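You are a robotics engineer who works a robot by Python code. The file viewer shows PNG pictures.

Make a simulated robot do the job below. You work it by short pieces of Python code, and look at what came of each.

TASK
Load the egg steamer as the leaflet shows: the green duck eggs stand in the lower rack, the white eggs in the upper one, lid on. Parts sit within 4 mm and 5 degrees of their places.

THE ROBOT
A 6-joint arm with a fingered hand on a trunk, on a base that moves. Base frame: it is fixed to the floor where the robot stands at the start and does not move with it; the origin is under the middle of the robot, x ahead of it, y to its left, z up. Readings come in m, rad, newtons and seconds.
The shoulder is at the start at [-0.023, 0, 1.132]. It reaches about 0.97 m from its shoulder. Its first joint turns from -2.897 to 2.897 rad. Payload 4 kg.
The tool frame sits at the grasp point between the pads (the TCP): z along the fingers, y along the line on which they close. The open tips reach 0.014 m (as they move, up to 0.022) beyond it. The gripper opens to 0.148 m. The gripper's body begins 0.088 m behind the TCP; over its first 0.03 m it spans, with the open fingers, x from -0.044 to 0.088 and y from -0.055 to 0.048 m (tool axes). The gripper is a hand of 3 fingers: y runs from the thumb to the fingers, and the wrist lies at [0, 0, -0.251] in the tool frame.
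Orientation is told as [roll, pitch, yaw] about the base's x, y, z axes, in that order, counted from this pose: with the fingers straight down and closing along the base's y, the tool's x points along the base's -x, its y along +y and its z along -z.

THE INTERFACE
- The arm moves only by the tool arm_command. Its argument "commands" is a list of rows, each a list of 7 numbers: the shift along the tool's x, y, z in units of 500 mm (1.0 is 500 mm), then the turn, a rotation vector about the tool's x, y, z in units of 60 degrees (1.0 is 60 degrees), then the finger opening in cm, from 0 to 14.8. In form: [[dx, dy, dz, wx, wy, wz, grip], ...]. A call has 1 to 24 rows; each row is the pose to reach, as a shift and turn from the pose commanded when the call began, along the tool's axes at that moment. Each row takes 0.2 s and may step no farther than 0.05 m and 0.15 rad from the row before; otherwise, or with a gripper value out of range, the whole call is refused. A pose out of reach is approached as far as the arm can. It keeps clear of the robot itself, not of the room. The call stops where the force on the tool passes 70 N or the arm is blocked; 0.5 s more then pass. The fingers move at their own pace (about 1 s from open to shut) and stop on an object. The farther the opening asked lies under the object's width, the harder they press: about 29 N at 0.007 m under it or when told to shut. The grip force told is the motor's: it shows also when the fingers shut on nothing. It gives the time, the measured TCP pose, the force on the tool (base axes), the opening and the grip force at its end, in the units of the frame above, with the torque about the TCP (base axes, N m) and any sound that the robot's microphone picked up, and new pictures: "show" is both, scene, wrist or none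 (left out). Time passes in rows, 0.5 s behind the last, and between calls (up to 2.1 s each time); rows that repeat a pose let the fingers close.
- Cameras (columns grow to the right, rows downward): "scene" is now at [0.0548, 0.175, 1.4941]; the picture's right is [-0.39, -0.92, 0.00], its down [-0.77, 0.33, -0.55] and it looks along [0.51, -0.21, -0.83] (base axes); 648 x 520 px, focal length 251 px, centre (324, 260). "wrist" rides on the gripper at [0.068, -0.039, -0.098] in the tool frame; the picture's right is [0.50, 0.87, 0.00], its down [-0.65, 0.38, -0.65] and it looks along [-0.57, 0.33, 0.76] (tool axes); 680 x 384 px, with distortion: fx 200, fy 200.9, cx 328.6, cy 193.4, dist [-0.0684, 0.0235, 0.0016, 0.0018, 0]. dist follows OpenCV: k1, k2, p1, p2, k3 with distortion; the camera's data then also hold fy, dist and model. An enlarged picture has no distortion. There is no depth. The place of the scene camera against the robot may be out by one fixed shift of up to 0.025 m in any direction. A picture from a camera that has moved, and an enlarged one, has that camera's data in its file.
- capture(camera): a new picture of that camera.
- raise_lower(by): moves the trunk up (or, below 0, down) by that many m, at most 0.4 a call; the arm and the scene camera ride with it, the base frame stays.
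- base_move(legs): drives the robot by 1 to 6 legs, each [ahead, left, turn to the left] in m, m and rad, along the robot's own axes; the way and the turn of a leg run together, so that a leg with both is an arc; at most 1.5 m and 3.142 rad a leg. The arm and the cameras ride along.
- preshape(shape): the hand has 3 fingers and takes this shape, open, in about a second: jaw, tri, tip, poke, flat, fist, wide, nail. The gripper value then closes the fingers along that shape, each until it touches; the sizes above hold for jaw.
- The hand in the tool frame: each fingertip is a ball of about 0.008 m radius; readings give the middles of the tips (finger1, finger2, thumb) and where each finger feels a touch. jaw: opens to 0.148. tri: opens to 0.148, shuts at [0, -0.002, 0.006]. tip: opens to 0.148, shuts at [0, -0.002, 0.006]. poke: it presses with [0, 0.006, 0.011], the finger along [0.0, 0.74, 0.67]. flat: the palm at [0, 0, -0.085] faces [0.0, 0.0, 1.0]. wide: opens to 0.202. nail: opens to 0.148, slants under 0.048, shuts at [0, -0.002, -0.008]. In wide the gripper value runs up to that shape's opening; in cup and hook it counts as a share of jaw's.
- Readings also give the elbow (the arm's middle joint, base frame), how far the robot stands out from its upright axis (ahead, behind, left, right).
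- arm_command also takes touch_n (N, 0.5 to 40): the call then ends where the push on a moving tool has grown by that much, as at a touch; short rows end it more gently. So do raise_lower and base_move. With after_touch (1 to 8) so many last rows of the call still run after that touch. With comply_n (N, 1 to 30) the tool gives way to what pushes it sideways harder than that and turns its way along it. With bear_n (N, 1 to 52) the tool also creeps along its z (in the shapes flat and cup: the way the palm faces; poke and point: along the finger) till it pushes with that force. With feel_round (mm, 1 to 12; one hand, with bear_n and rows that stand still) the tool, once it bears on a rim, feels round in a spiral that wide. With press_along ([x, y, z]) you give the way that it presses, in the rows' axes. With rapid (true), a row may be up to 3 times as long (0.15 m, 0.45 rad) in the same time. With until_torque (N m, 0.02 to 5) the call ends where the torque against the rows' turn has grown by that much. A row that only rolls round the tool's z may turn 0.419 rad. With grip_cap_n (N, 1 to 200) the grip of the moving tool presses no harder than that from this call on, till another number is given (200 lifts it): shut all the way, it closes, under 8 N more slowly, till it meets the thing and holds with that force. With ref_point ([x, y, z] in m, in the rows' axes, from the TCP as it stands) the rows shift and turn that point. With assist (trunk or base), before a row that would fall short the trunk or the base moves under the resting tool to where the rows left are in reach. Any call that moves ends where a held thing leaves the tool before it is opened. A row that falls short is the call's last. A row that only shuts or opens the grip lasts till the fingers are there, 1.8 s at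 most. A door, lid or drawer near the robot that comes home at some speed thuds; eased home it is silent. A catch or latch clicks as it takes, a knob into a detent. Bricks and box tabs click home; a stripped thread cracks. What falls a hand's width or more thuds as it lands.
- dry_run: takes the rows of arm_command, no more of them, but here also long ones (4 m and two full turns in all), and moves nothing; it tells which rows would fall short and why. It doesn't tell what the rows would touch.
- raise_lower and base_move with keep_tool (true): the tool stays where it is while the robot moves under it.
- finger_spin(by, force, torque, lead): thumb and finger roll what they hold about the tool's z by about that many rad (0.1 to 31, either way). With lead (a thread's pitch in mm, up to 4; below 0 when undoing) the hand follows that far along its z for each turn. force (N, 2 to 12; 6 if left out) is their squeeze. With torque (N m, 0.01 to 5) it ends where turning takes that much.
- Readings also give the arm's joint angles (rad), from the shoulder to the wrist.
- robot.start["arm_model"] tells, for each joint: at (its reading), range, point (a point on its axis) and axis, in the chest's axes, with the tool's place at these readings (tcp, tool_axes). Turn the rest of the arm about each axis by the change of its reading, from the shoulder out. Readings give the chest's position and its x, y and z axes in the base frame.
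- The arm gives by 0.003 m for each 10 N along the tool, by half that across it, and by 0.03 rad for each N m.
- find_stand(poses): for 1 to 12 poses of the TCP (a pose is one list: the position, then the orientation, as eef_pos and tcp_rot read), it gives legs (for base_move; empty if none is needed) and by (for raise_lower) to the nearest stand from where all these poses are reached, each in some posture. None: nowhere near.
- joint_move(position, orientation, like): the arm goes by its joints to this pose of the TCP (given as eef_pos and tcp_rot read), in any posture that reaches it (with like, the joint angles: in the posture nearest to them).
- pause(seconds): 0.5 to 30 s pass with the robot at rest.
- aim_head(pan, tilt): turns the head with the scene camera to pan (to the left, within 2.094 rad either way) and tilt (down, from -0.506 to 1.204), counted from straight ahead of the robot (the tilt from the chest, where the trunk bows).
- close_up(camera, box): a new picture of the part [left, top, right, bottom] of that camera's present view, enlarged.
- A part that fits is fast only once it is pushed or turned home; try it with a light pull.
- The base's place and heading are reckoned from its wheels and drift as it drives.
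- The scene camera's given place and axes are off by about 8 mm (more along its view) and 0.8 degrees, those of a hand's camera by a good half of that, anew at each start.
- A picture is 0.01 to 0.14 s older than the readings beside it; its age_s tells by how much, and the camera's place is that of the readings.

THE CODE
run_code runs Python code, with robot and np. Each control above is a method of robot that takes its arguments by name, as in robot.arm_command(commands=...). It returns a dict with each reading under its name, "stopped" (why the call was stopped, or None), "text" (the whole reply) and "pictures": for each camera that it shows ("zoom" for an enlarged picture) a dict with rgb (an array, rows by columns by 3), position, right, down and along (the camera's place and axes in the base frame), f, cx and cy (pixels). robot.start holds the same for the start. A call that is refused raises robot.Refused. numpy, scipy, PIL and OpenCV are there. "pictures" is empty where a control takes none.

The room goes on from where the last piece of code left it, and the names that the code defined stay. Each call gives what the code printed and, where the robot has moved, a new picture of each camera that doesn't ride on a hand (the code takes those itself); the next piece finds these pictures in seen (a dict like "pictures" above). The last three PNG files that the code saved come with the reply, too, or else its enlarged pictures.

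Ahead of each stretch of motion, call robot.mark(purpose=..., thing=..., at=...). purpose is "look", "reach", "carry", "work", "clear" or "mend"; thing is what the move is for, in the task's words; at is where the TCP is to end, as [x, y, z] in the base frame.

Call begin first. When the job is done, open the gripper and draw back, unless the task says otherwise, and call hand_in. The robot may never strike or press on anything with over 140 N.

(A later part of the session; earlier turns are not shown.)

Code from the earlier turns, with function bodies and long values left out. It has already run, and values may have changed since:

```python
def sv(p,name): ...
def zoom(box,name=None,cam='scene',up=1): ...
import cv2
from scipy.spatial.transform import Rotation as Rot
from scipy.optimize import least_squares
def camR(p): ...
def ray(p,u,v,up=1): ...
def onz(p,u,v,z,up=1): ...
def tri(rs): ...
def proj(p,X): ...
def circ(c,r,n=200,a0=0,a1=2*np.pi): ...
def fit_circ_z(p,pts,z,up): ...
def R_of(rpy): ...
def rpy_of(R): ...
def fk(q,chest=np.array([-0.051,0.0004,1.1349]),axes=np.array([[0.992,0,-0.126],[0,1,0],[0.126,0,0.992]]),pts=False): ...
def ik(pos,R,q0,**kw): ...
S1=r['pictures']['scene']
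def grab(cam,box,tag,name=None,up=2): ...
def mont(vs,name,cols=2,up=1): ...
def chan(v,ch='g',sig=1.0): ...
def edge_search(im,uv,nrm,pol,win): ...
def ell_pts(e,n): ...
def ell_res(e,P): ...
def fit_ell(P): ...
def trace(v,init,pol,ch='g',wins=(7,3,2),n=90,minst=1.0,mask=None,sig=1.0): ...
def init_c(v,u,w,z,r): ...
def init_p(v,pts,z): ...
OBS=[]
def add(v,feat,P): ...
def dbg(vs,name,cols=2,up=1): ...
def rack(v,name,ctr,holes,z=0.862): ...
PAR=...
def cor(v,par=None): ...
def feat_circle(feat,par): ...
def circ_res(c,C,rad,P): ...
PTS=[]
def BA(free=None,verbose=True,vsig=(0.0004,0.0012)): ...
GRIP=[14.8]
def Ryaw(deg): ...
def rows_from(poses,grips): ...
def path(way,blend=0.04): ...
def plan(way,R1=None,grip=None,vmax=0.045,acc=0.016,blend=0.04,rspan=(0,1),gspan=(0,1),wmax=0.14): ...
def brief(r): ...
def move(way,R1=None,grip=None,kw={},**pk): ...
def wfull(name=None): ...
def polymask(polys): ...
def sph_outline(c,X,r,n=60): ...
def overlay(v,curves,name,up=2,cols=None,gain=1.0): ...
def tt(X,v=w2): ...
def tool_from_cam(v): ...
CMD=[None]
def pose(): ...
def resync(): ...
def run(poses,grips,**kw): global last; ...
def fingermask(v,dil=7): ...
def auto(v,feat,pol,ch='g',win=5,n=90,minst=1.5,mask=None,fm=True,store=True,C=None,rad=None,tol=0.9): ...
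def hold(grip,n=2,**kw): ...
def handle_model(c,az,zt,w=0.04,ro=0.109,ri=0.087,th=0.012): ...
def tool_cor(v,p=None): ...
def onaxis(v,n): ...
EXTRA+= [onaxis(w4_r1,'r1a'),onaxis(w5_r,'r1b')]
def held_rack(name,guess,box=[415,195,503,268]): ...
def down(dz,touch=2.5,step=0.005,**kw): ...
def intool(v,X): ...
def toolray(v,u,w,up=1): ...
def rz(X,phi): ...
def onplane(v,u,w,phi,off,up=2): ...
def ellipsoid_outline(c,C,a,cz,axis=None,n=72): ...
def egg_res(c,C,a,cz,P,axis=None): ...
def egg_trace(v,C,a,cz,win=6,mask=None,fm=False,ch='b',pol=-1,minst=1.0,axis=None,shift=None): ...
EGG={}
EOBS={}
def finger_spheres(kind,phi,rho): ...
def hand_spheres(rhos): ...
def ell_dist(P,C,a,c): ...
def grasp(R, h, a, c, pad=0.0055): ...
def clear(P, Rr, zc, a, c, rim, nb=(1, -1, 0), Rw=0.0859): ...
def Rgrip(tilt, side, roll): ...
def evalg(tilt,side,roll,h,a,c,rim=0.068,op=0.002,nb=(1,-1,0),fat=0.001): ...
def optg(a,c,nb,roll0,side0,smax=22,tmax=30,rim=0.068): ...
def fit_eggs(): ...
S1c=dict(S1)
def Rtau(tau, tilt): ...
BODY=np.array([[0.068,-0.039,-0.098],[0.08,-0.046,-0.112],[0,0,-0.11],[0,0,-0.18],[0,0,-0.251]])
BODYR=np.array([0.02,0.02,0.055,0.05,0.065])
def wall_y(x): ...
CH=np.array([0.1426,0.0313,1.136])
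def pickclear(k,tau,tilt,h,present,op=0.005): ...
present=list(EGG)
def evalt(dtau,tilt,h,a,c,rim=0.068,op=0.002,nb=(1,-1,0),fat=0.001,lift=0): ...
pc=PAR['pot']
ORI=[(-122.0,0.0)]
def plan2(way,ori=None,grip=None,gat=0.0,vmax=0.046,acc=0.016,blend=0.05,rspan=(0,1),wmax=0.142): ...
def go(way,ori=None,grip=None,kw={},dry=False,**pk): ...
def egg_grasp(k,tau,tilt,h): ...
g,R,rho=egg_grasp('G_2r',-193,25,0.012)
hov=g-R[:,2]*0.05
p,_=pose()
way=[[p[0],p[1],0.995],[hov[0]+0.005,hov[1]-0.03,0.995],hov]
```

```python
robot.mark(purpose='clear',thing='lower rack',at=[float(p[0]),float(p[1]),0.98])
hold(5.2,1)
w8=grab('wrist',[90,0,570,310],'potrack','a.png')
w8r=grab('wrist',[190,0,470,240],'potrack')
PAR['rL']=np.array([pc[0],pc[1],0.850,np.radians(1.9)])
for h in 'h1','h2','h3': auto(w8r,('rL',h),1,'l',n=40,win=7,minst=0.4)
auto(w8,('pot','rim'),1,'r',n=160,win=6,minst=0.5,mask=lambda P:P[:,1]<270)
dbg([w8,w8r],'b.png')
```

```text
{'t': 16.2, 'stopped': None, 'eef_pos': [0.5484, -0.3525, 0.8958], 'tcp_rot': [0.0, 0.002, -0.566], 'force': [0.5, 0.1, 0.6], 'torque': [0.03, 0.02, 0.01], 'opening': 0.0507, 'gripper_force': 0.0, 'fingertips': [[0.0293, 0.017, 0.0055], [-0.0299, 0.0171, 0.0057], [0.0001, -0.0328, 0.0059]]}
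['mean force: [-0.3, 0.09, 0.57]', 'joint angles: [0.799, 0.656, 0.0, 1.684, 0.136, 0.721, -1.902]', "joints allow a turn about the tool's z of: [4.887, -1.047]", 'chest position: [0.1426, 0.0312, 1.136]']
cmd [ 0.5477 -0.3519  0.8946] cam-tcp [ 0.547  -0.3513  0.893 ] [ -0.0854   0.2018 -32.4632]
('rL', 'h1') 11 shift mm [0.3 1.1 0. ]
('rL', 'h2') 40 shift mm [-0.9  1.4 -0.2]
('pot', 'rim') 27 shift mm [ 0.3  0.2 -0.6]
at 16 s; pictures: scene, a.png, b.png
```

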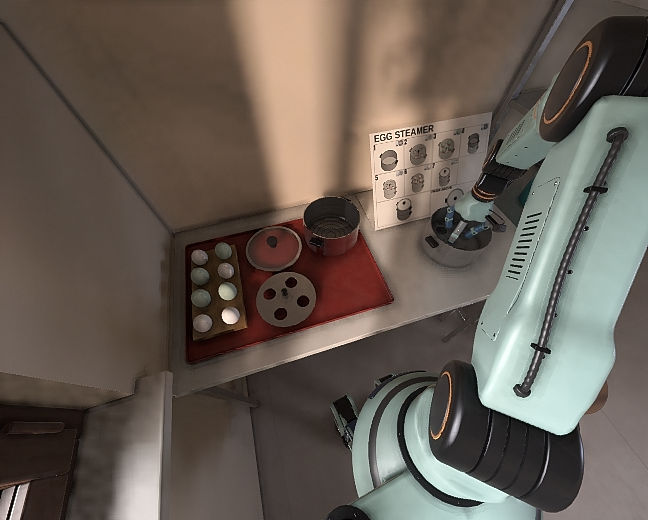

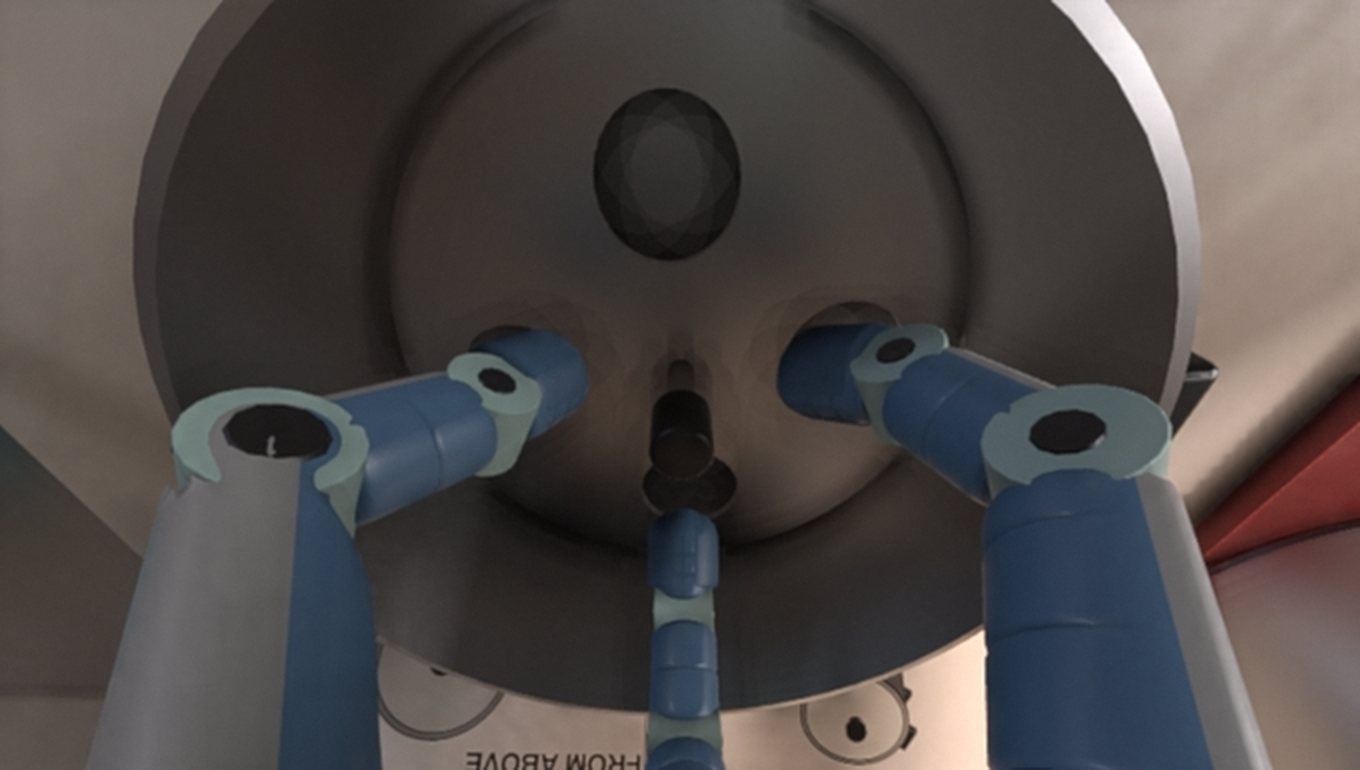

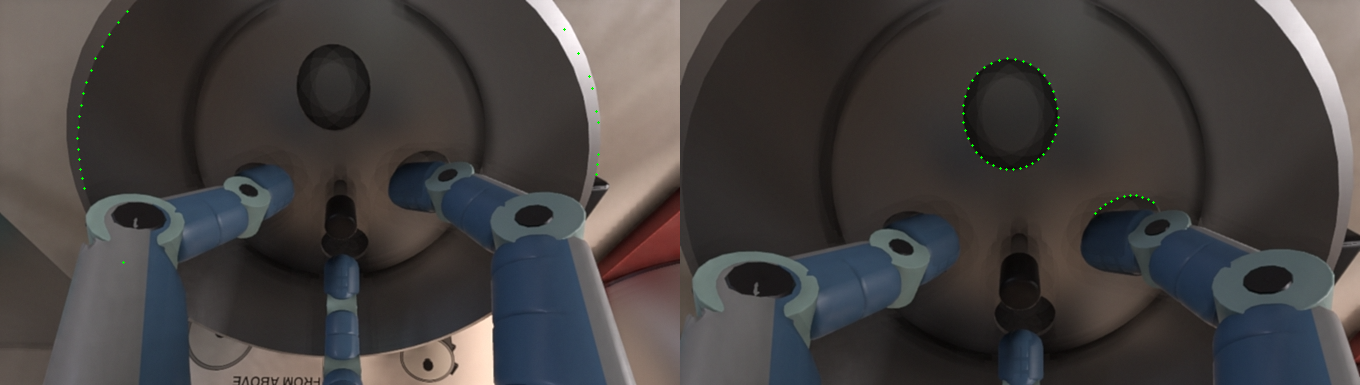

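```python
OBS[:]=[o for o in OBS if o[0] is not w8]
robot.mark(purpose='reach',thing='green duck egg',at=[float(x) for x in g])
go(way,(-193,25),5.2,rspan=(0.1,0.92))
w9=wfull('a.png')
s9=grab('scene',[415,200,500,272],'pot');s9['t']=1.9
c=cor(s9);overlay(s9,[proj(c,circ(*feat_circle(f,PAR))) for f in [('pot','rim')]+[('rL',k) for k in('plate','h0','h3')]],'b.png',gain=2.2)
```

```text
{'t': 20.8, 'stopped': None, 'eef_pos': [0.6628, 0.3394, 0.9232], 'tcp_rot': [-0.434, -0.004, -1.795], 'force': [-0.4, 0.3, -0.1], 'torque': [0.03, -0.03, 0.01], 'opening': 0.0505, 'gripper_force': 0.0, 'fingertips': [[0.0293, 0.017, 0.0055], [-0.0299, 0.0171, 0.0057], [0.0001, -0.0328, 0.0059]]}
['joint angles: [-0.454, 0.922, 0.0, 1.059, 0.215, 1.398, 0.611]', "joints allow a turn about the tool's z of: [2.269, -3.491]", 'chest position: [0.1426, 0.0313, 1.136]']
cmd [0.6642 0.3386 0.9243] cam-tcp [0.6619 0.3399 0.9219] [ -25.0582   -0.2351 -102.922 ]
at 21 s; pictures: scene, a.png, b.png
```

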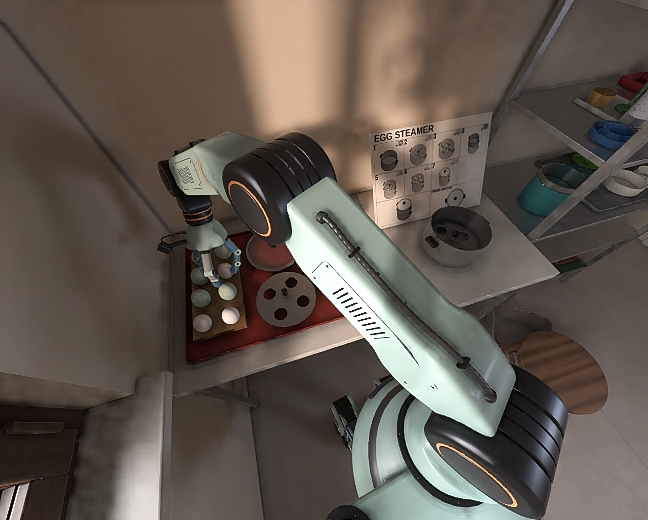

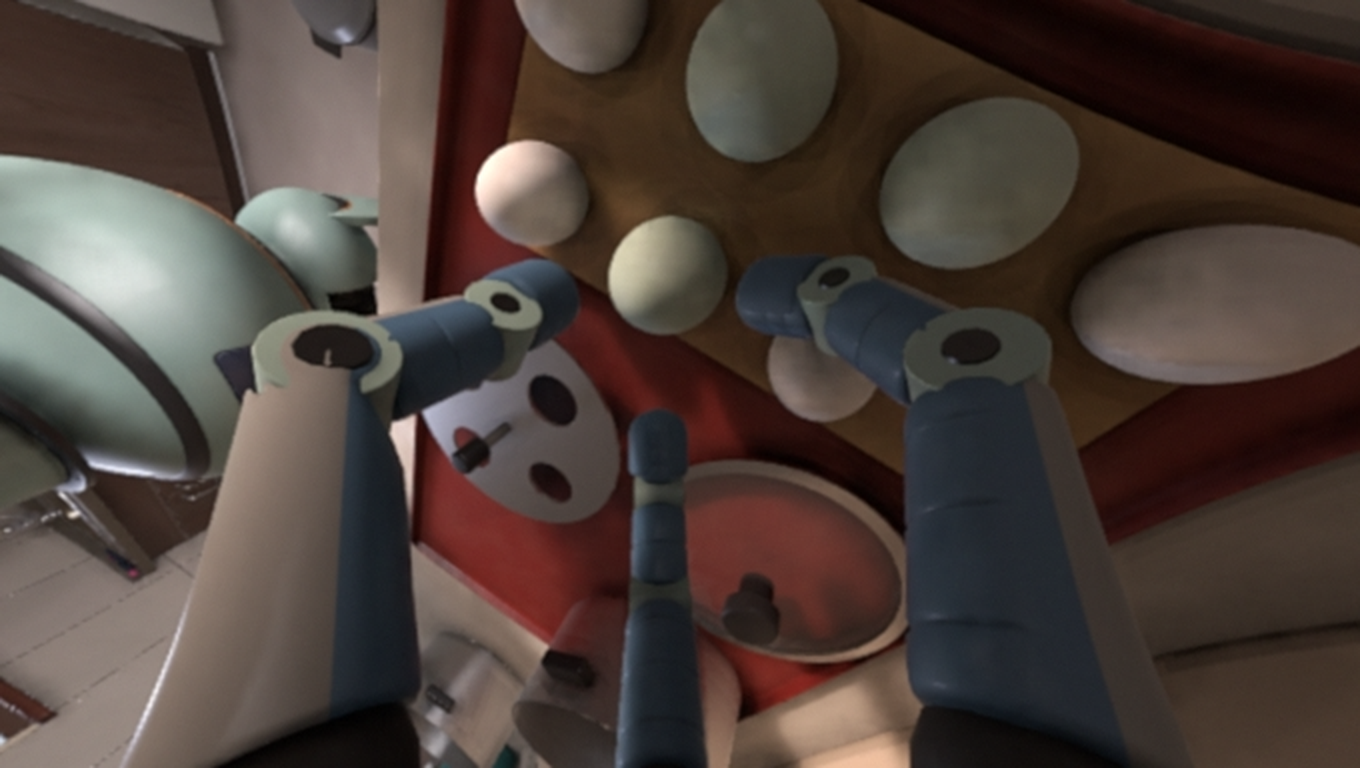

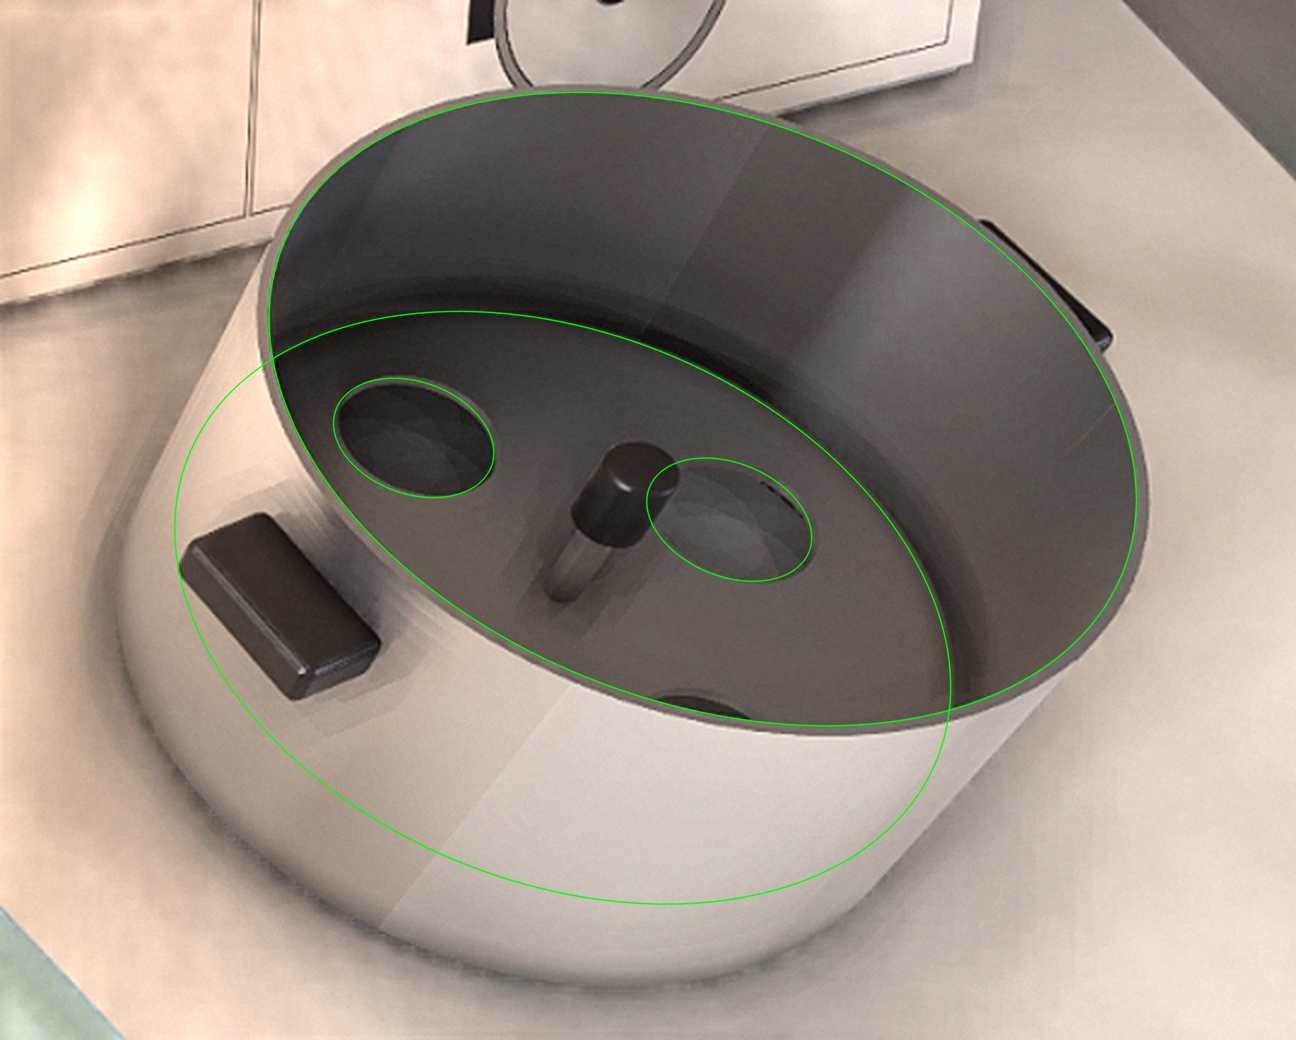

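```python
PAR['ed']=np.array([0.0229,0.0313,0.0214,0.0285])
for k in EGG: PAR[k]=EGG[k][:3].copy()
def edim(k,p=None):
    e=(p or PAR)['ed'];return (e[0],e[1]) if k[0]=='G' else (e[2],e[3])
def egg_extra(v,k,P):
    return lambda p: egg_res(cor(v,p),p[k],*edim(k,p),P)/0.6*np.sqrt(min(1,12/len(P)))
def add_egg(v,k,P):
    key='v%s_%.1f'%(v['cam'][0],v['t'])
    if key not in PAR: PAR[key]=np.zeros(6)
    EXTRA.append(egg_extra(v,k,P))
for k in EGG:
    for v,P in EOBS[k]: add_egg(v,k,P)
EXTRA.append(lambda p:np.r_[[p[k][2]-p['G_2r'][2] for k in EGG if k[0]=='G'],[p[k][2]-p['W_nr'][2] for k in EGG if k[0]=='W']]/0.0003)
w9e=grab('wrist',[225,0,550,185],'eggs');w9l=grab('wrist',[200,160,470,345],'lid')
for k in ['G_2r','W_nr','G_2l','G_3l']:
    P=egg_trace(w9e,PAR[k],*edim(k),win=10);add_egg(w9e,k,P)
    s=least_squares(lambda x:egg_res(cor(w9e),np.r_[x,PAR[k][2]],*edim(k),P),PAR[k][:2],x_scale=0.001);print(k,len(P),(s.x-PAR[k][:2])*1000,np.sqrt(np.mean(s.fun**2)))
auto(w9l,('lid','rim'),-1,'g',n=120,win=8);auto(w9l,('r2','plate'),-1,'g',n=120,win=8,fm=False,mask=lambda P:(P[:,1]>170)|((P[:,0]>235)&(P[:,1]>50)))
auto(s9,('rL','h0'),1,'l',n=40,win=4,minst=0.4,mask=lambda P:(P[:,1]-218)>0.5*(P[:,0]-207))
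auto(s9,('pot','rim'),1,'r',n=120,win=3,minst=0.8)
PAR['kL']=np.r_[PAR['rL'][:2],0.892]
PTS.append((s9,lambda p:p['rL'][:3]+[0,0,0.0421],np.array([642,465])/2));PTS.append((w8r,lambda p:p['rL'][:3]+[0,0,0.0421],np.array([340,297])));PAR.pop('kL')
dbg([w9e,w9l],'a.png')
BA(vsig=(0.0012,0.003),verbose=2)
```

```text
G_2r 72 [ 2.6576 -0.3547] 0.27648041706298665
W_nr 69 [ 2.4505 -0.698 ] 0.34899259329192417
G_2l 56 [ 2.682  -0.8818] 0.5329785122715067
G_3l 72 [ 1.7985 -1.0029] 0.682005933340625
('lid', 'rim') 63 shift mm [ 1.5  1.1 -0.7]
('r2', 'plate') 46 shift mm [ 2.  -0.4 -0.4]
('rL', 'h0') 19 shift mm [-0.1 -1.5  0.1]
('pot', 'rim') 111 shift mm [ 0.  0. -0.]
code13:57: RuntimeWarning: invalid value encountered in sqrt
  sd=np.sqrt(np.diag(np.linalg.pinv(s.jac.T@s.jac)))
wt [-0.0004  0.0012  0.0119] +- [0.0005 0.0011 0.0014]
wr [-0.0011 -0.0013  0.008 ] +- [0.0014 0.002  0.0022]
st [-0.0103  0.006  -0.0004] +- [0.0016 0.0016 0.0024]
sr [-0.0002 -0.0022  0.0014] +- [0.003  0.0032 0.0034]
pot [ 0.5476 -0.3519  0.9168] +- [0.0009 0.0009 0.0017]
tier [ 0.7363 -0.0122  0.9194] +- [0.0007 0.0006 0.0017]
lid [0.7571 0.1806 0.8349] +- [0.0009 0.0008 0.0017]
r1 [0.5465 0.0066 0.8479 0.2508] +- [0.0006 0.0005 0.0017 0.0023]
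r2 [0.5653 0.1997 0.8484 0.9489] +- [0.0008 0.0007 0.0017 0.0023]
dims [0.0858 0.0831 0.0491 0.0178 0.0899] +- [0.0002 0.0002 0.0001 0.     0.0002]
vs_1.9 [-0.      0.0001 -0.      0.0001 -0.     -0.    ] +- [0.0012 0.0012 0.0012 0.0029 0.0029 0.0029]
vw_1.9 [ 0.0011  0.0003 -0.0007  0.0016 -0.0014  0.0009] +- [0.0008 0.0007 0.0007 0.0014 0.0014 0.0015]
vw_4.6 [-0.0004 -0.0006  0.0002  0.0009  0.0002 -0.0015] +- [0.0006 0.0005 0.0005 0.0015 0.0015 0.0015]
k1 [0.5468 0.0067 0.89  ] +- [0.0007 0.0006 0.0018]
vw_6.1 [-0.0005  0.0009  0.0001  0.0001  0.0001 -0.0003] +- [0.0006 0.0006 0.0006 0.0014 0.0014 0.0016]
r1a [0.5435 0.0062 0.848  0.2405] +- [0.0006 0.0006 0.0017 0.0042]
r1b [ 0.5405 -0.3547  0.9549  0.0187] +- [0.0009 0.0008 0.0017 0.0024]
vw_7.6 [ 0.0003  0.0009 -0.0005 -0.0022  0.0021  0.0003] +- [0.0006 0.0006 0.0007 0.0023 0.0025 0.003 ]
vw_10.9 [-0.0007 -0.0004  0.      0.0003 -0.0002 -0.0013] +- [0.0008 0.0008 0.0006 0.0015 0.0017 0.0015]
r1c [ 0.7245 -0.3324  0.8458  0.0873] +- [nan  0.  0. nan]
rL [ 0.5471 -0.3519  0.8494  0.0143] +- [0.001  0.001  0.0019 0.0045]
ed [0.0229 0.0313 0.0214 0.0283] +- [0.0001 0.0002 0.0001 0.0002]
W_nr [0.5691 0.3508 0.857 ] +- [0.001  0.001  0.0017]
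W_nl [0.5762 0.4224 0.8569] +- [0.0012 0.0011 0.0017]
G_2r [0.6406 0.3438 0.8608] +- [0.001  0.001  0.0017]
G_2l [0.6478 0.4152 0.8607] +- [0.0012 0.0011 0.0017]
W_3r [0.7122 0.3366 0.8571] +- [0.0011 0.001  0.0017]
G_3l [0.7192 0.4081 0.8609] +- [0.0012 0.0011 0.0017]
G_4r [0.7837 0.3294 0.8611] +- [0.0011 0.001  0.0017]
W_4l [0.7909 0.4011 0.8569] +- [0.0013 0.0012 0.0017]
vw_20.8 [-0.0004  0.0001  0.0006  0.0005 -0.0025  0.0005] +- [0.0011 0.001  0.0006 0.0017 0.0017 0.0016]
vw_16.2 [ 0.0001 -0.0002  0.0003 -0.0027  0.0008 -0.0001] +- [0.0009 0.0009 0.001  0.0042 0.003  0.0029]
cost 219.87796073257053 [0.29, 0.24, 0.19, 0.34, 0.26, 1.0, 0.3, 0.44, 0.31, 0.25, 0.27, 1.65, 0.19, 0.32, 0.32, 0.22, 0.15, 0.17, 0.17, 0.29, 1.08, 0.31, 0.31, 0.34, 0.43, 0.25, 0.52, 1.09, 0.09, 0.35, 0.22, 0.16, 0.25, 0.41, 0.2, 0.27, 0.32, 0.17, 0.28, 0.21, 0.11, 0.67, 0.22, 0.31, 0.44, 0.13, 0.27, 0.23, 0.47, 0.29, 0.22, 0.35, 0.2, 0.39, 0.54, 0.25, 0.34, 0.17, 0.2, 0.33, 0.5, 0.1, 0.75, 1.51]
at 21 s; pictures: a.png
```

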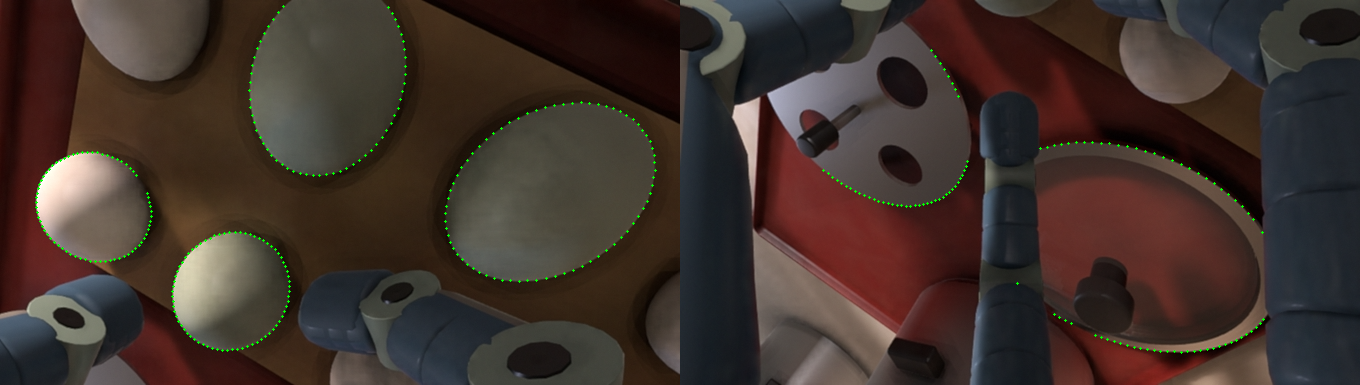

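```python
PAR.pop('r1c')
def sync(v):
    t,R=tool_cor(v);print('true-cmd mm',np.round((t-CMD[0][0])*1000,1),'rot deg',np.round(np.degrees(Rot.from_matrix(R@CMD[0][1].T).as_rotvec()),2));CMD[0]=(t,CMD[0][1])
def egg_grasp(k,tau,tilt,h):
    R=Rtau(tau,tilt);t,rho,sl=grasp(R,h,*edim(k));return PAR[k]+t,R,rho
sync(w9e)
g,R,rho=egg_grasp('G_2r',-193,25,0.012)
go([g-R[:,2]*0.025,g],acc=0.008,blend=0.015)
w10=grab('wrist',[200,60,460,290],'egg')
P=egg_trace(w10,PAR['G_2r'],*edim('G'),win=8,fm=True)
s=least_squares(lambda x:egg_res(cor(w10),x,*edim('G'),P),PAR['G_2r'],x_scale=0.001);print(len(P),(s.x-PAR['G_2r'])*1000)
print('egg in tool',intool(w10,PAR['G_2r']),intool(w10,s.x),'want',R.T@(PAR['G_2r']-g))
overlay(w10,[ellipsoid_outline(cor(w10),PAR['G_2r'],*edim('G'))],'a.png')
```

```text
true-cmd mm [-2.4  1.5 -1.8] rot deg [-0.19 -0.03  0.11]
{'t': 22.3, 'stopped': None, 'eef_pos': [0.6455, 0.3428, 0.8778], 'tcp_rot': [-0.434, -0.003, -1.795], 'force': [-0.2, 0.2, -0.4], 'torque': [-0.02, 0.0, 0.02], 'opening': 0.0505, 'gripper_force': 0.0, 'fingertips': [[0.0293, 0.017, 0.0055], [-0.0299, 0.0171, 0.0057], [0.0001, -0.0328, 0.0059]]}
['joint angles: [-0.464, 0.948, 0.0, 1.15, 0.223, 1.279, 0.593]', "joints allow a turn about the tool's z of: [2.269, -3.491]", 'chest position: [0.1426, 0.0313, 1.136]']
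cmd [0.6454 0.3427 0.8773] cam-tcp [0.645  0.3436 0.8769] [ -24.9064   -0.1085 -102.8505]
72 [ 0.0438  1.1966 -0.4034]
egg in tool [-0.0008  0.0028  0.0164] [0.0004 0.0028 0.0168] want [0.     0.0025 0.017 ]
at 22 s; pictures: scene, a.png
```

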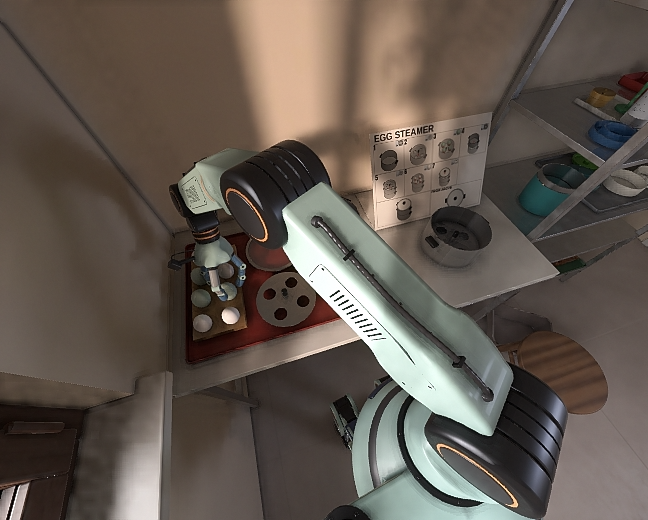

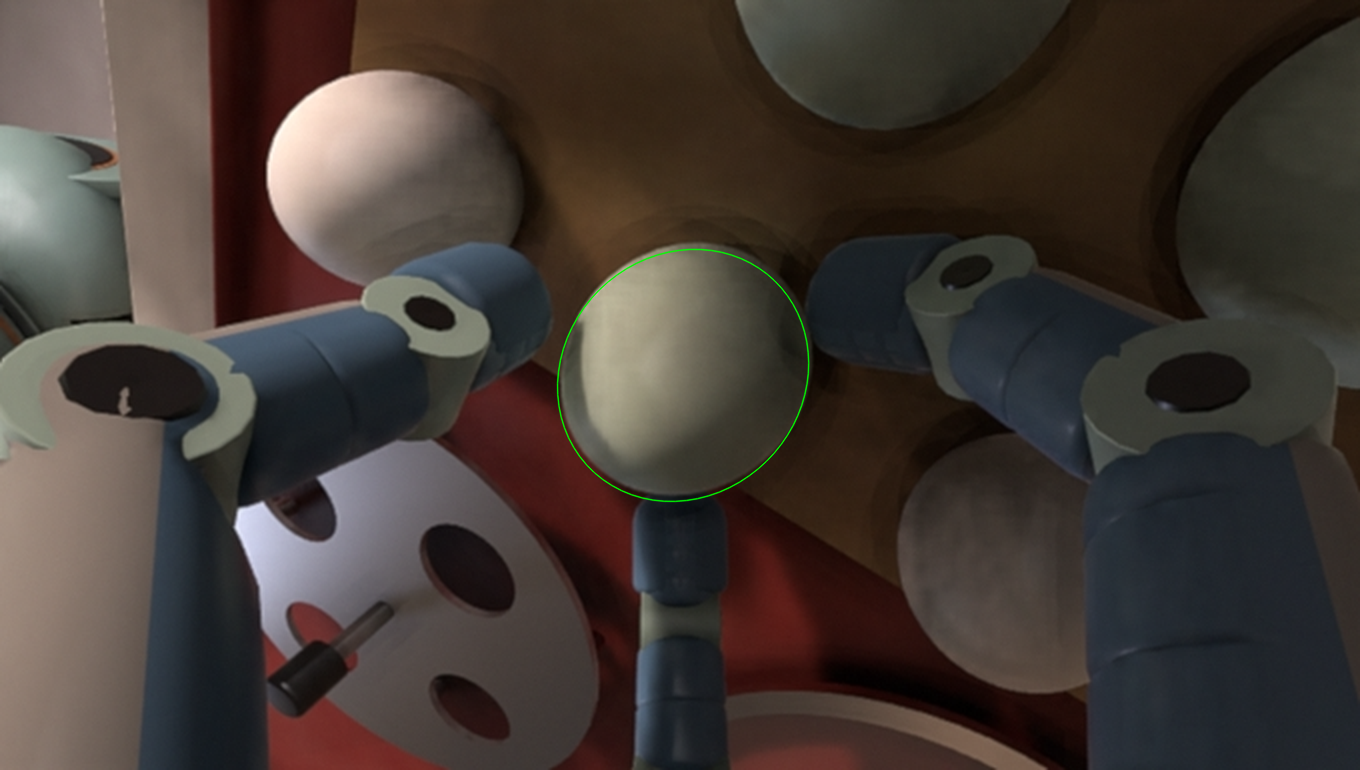

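```python
hold(0.0,2,grip_cap_n=7)
def held_egg(k,guess_tool,name=None,axis0=None):
    w=grab('wrist',[265,125,400,245],'egg');t,R=tool_cor(w);c=cor(w);a,cz=edim(k)
    C=t+R@guess_tool;P=egg_trace(w,C,a,cz,win=14,fm=True,pol=0,ch='l',minst=0.6,axis=axis0)
    def ax(x): v=np.array([x[3],x[4],1.]);return v/np.linalg.norm(v)
    s=least_squares(lambda x:np.r_[egg_res(c,x[:3],a,cz,P,ax(x)),x[3:]/0.1],np.r_[C,0,0],x_scale=[0.001]*3+[0.03]*2,loss='cauchy')
    sd=np.sqrt(np.diag(np.linalg.inv(s.jac.T@s.jac)))
    e=R.T@(s.x[:3]-t);print('n',len(P),'egg in tool',e,'lean deg',np.degrees(s.x[3:]),'sd',sd,'rms',np.sqrt(np.mean(s.fun**2)))
    if name:
        a_=w['rgb'].copy()
        for u,v in P: cv2.circle(a_,(int(u),int(v)),1,(255,0,0),-1)
        overlay({'rgb':a_},[ellipsoid_outline(c,s.x[:3],a,cz,ax(s.x))],name,gain=1.4)
    return e,R.T@ax(s.x),w,P
e,axl,_,_=held_egg('G',np.array([0,0.0025,0.017]),'a.png')
```

```text
{'t': 23.6, 'stopped': None, 'eef_pos': [0.6458, 0.3428, 0.8778], 'tcp_rot': [-0.432, -0.003, -1.795], 'force': [0.3, 0.3, -0.5], 'torque': [-0.02, -0.05, -0.02], 'opening': 0.0401, 'gripper_force': 7.1, 'fingertips': [[0.0223, 0.0137, 0.0063], [-0.0236, 0.0134, 0.0065], [0.0011, -0.0265, 0.0057]]}
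['mean force: [0.09, -0.15, 0.22]', 'touch: [[0.0183, 0.0127, 0.0069], [-0.0204, 0.0111, 0.008], [0.0004, -0.0209, 0.0063]]', 'joint angles: [-0.464, 0.948, 0.0, 1.15, 0.223, 1.279, 0.593]', "joints allow a turn about the tool's z of: [2.269, -3.491]", 'chest position: [0.1427, 0.0313, 1.136]']
cmd [0.6454 0.3427 0.8773] cam-tcp [0.6453 0.3436 0.8768] [ -24.8641   -0.0934 -102.8569]
n 57 egg in tool [0.0001 0.0028 0.0171] lean deg [ 0.5386 -1.4228] sd [0.0001 0.0001 0.0002 0.0102 0.0109] rms 0.29570841893237926
at 24 s; pictures: scene, a.png
```

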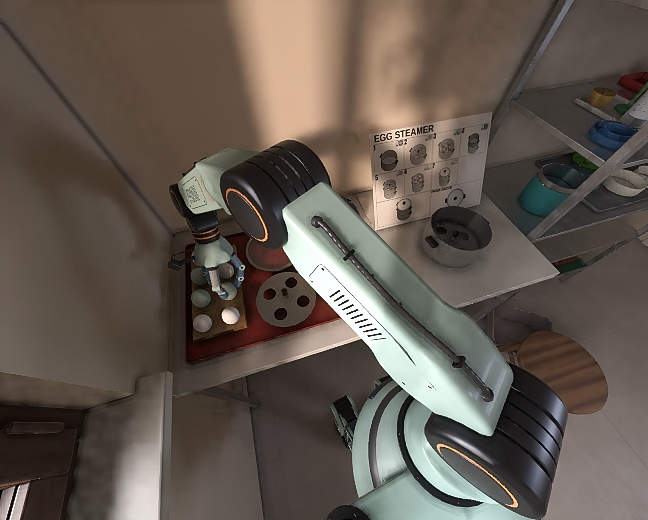

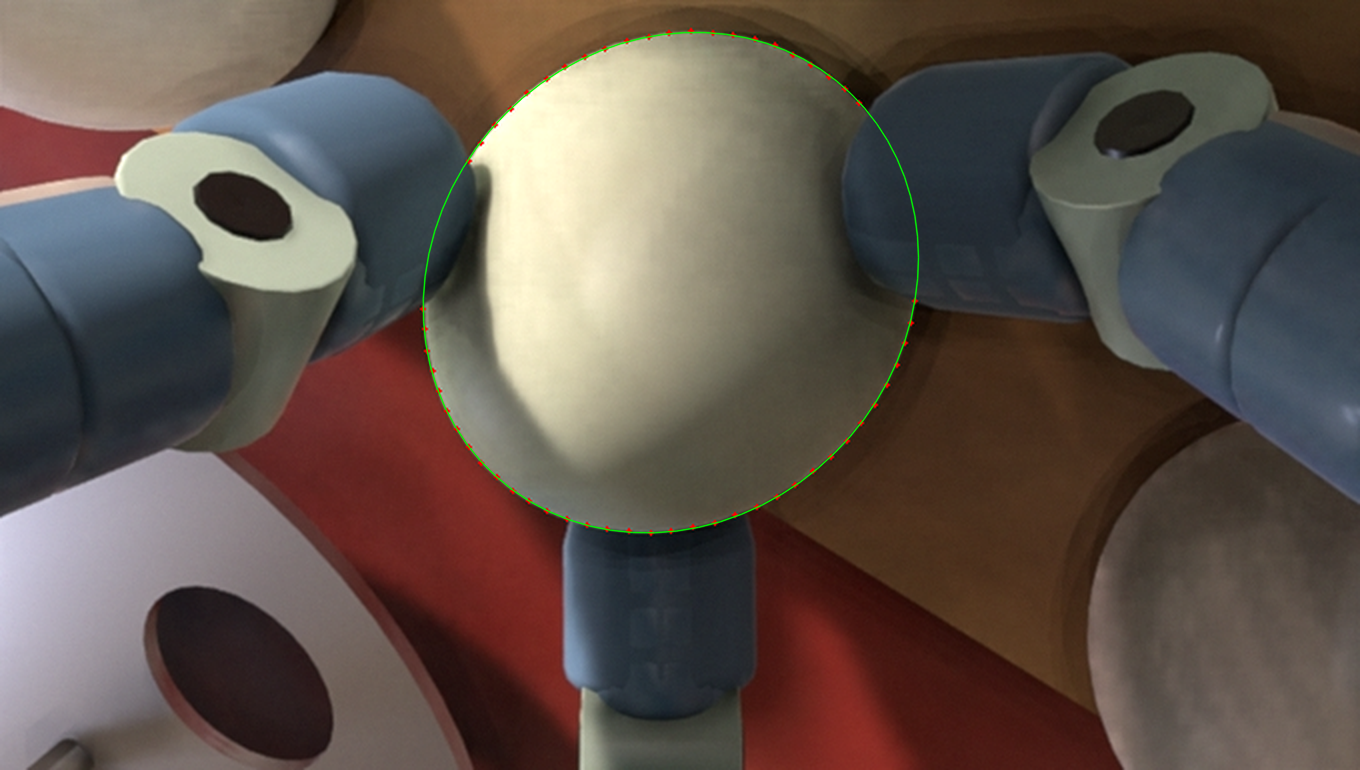

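```python
def hole(rk,i): return feat_circle((rk,'h%d'%i),PAR)[0]
def seat(k): a,c=edim(k);return c*np.sqrt(1-(PAR['dims'][3]/a)**2)
robot.mark(purpose='carry',thing='green duck egg',at=[float(x) for x in hole('rL',3)+[0,0,0.036]])
p,R=pose()
go([p+[0,0,0.02]],acc=0.008)
e,axl,_,_=held_egg('G',e,'a.png')
```

```text
{'t': 24.5, 'stopped': None, 'eef_pos': [0.6448, 0.3424, 0.8987], 'tcp_rot': [-0.432, -0.003, -1.795], 'force': [0.7, -0.8, -0.1], 'torque': [0.02, 0.02, -0.02], 'opening': 0.0396, 'gripper_force': 7.3, 'fingertips': [[0.0227, 0.0132, 0.0065], [-0.0243, 0.0124, 0.0061], [0.0011, -0.0265, 0.0057]]}
['touch: [[0.0185, 0.0113, 0.0076], [-0.0183, 0.0105, 0.0076], [0.0005, -0.0212, 0.0066]]', 'joint angles: [-0.466, 0.915, 0.0, 1.152, 0.222, 1.307, 0.602]', "joints allow a turn about the tool's z of: [2.269, -3.491]", 'chest position: [0.1426, 0.0313, 1.136]']
cmd [0.6454 0.3427 0.8973] cam-tcp [0.6454 0.3442 0.8974] [ -24.7895   -0.0721 -102.8639]
n 59 egg in tool [0.0001 0.0024 0.0176] lean deg [ 1.8571 -1.6538] sd [0.0001 0.0001 0.0002 0.0095 0.0106] rms 0.2712008728921073
at 25 s; pictures: scene, a.png
```

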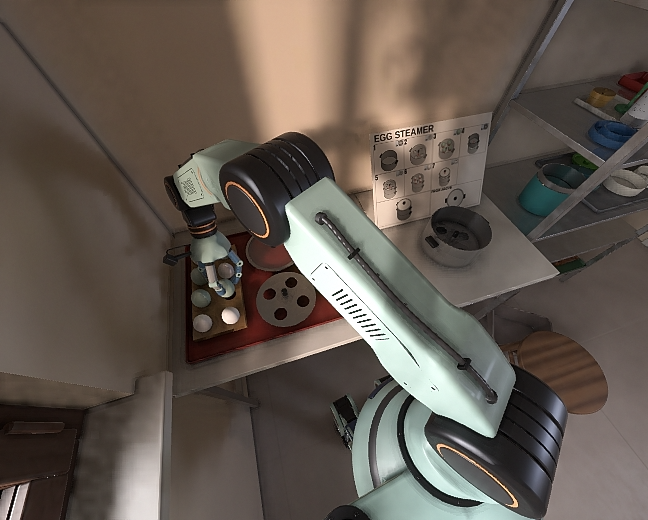

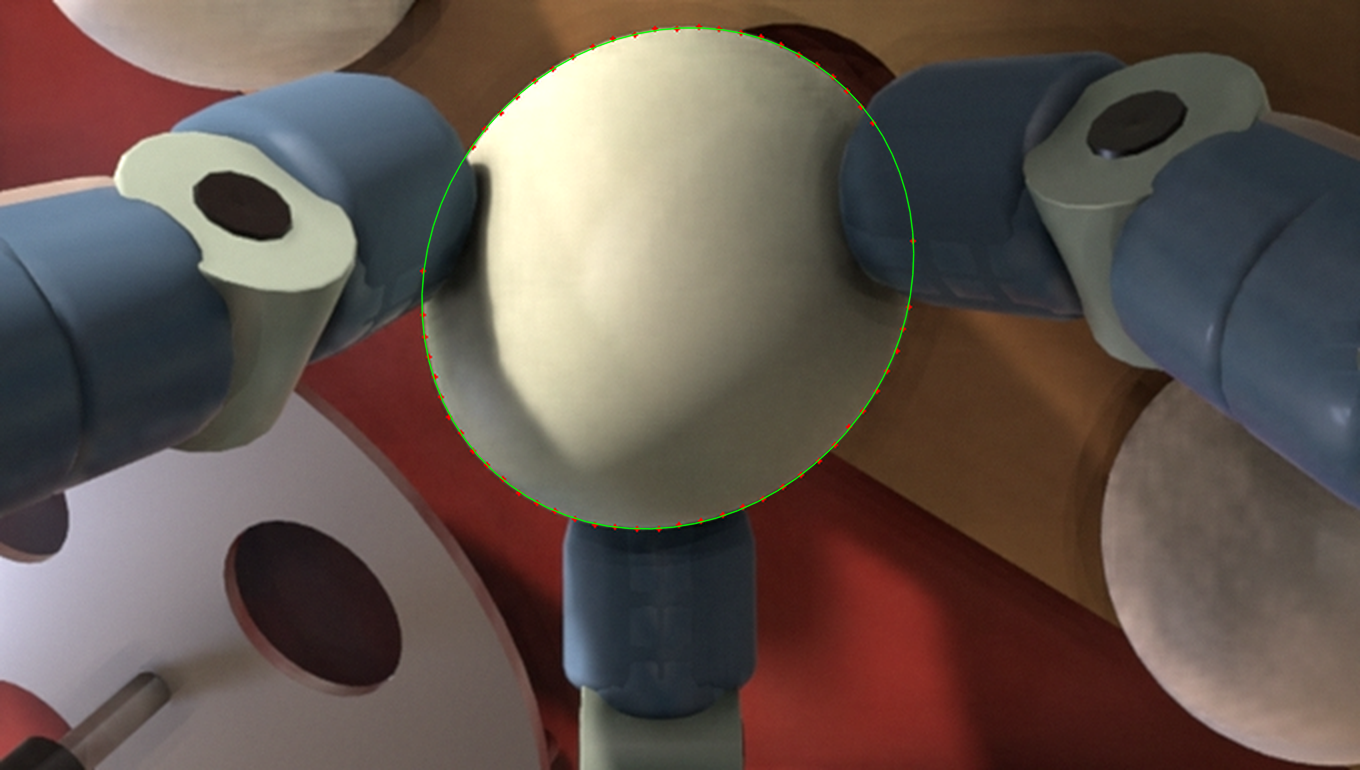

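```python
def place_pose(rk,i,k,e,tau,tilt):
    R=Rtau(tau,tilt);return hole(rk,i)+[0,0,seat(k)]-R@e,R
t,R=place_pose('rL',3,'G',e,-113,25);p,_=pose();print(t)
go([[p[0],p[1],0.995],[t[0],t[1],0.995],t+[0,0,0.055]],(-113,25),rspan=(0.06,0.85),blend=[0.07,0.04],acc=0.013)
w11=wfull('a.png')
e,axl,_,_=held_egg('G',e,'b.png')
s11=grab('scene',[415,185,515,272],'pot','c.png');s11['t']=1.9
```

```text
[ 0.55   -0.3961  0.8861]
{'t': 29.3, 'stopped': None, 'eef_pos': [0.5523, -0.3975, 0.9437], 'tcp_rot': [-0.438, -0.002, -0.401], 'force': [-0.1, 0.0, 0.6], 'torque': [0.0, 0.02, 0.0], 'opening': 0.0399, 'gripper_force': 6.5, 'fingertips': [[0.023, 0.0126, 0.0046], [-0.0243, 0.0124, 0.0061], [0.0011, -0.0265, 0.0057]]}
['touch: [[0.0185, 0.0112, 0.0069], [-0.0192, 0.0096, 0.0071], [0.0006, -0.0205, 0.0065]]', 'joint angles: [0.674, 0.599, 0.0, 1.682, -0.538, 0.716, -1.431]', "joints allow a turn about the tool's z of: [4.363, -1.571]", 'chest position: [0.1426, 0.0311, 1.136]']
cmd [ 0.55   -0.3961  0.9411] cam-tcp [ 0.5524 -0.3987  0.9419] [-25.044    0.0021 -23.0797]
n 45 egg in tool [-0.0002  0.0023  0.0177] lean deg [2.6728 1.4897] sd [0.0001 0.0001 0.0003 0.0117 0.0129] rms 0.2652009842470711
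at 29 s; pictures: scene, a.png, b.png, c.png
```

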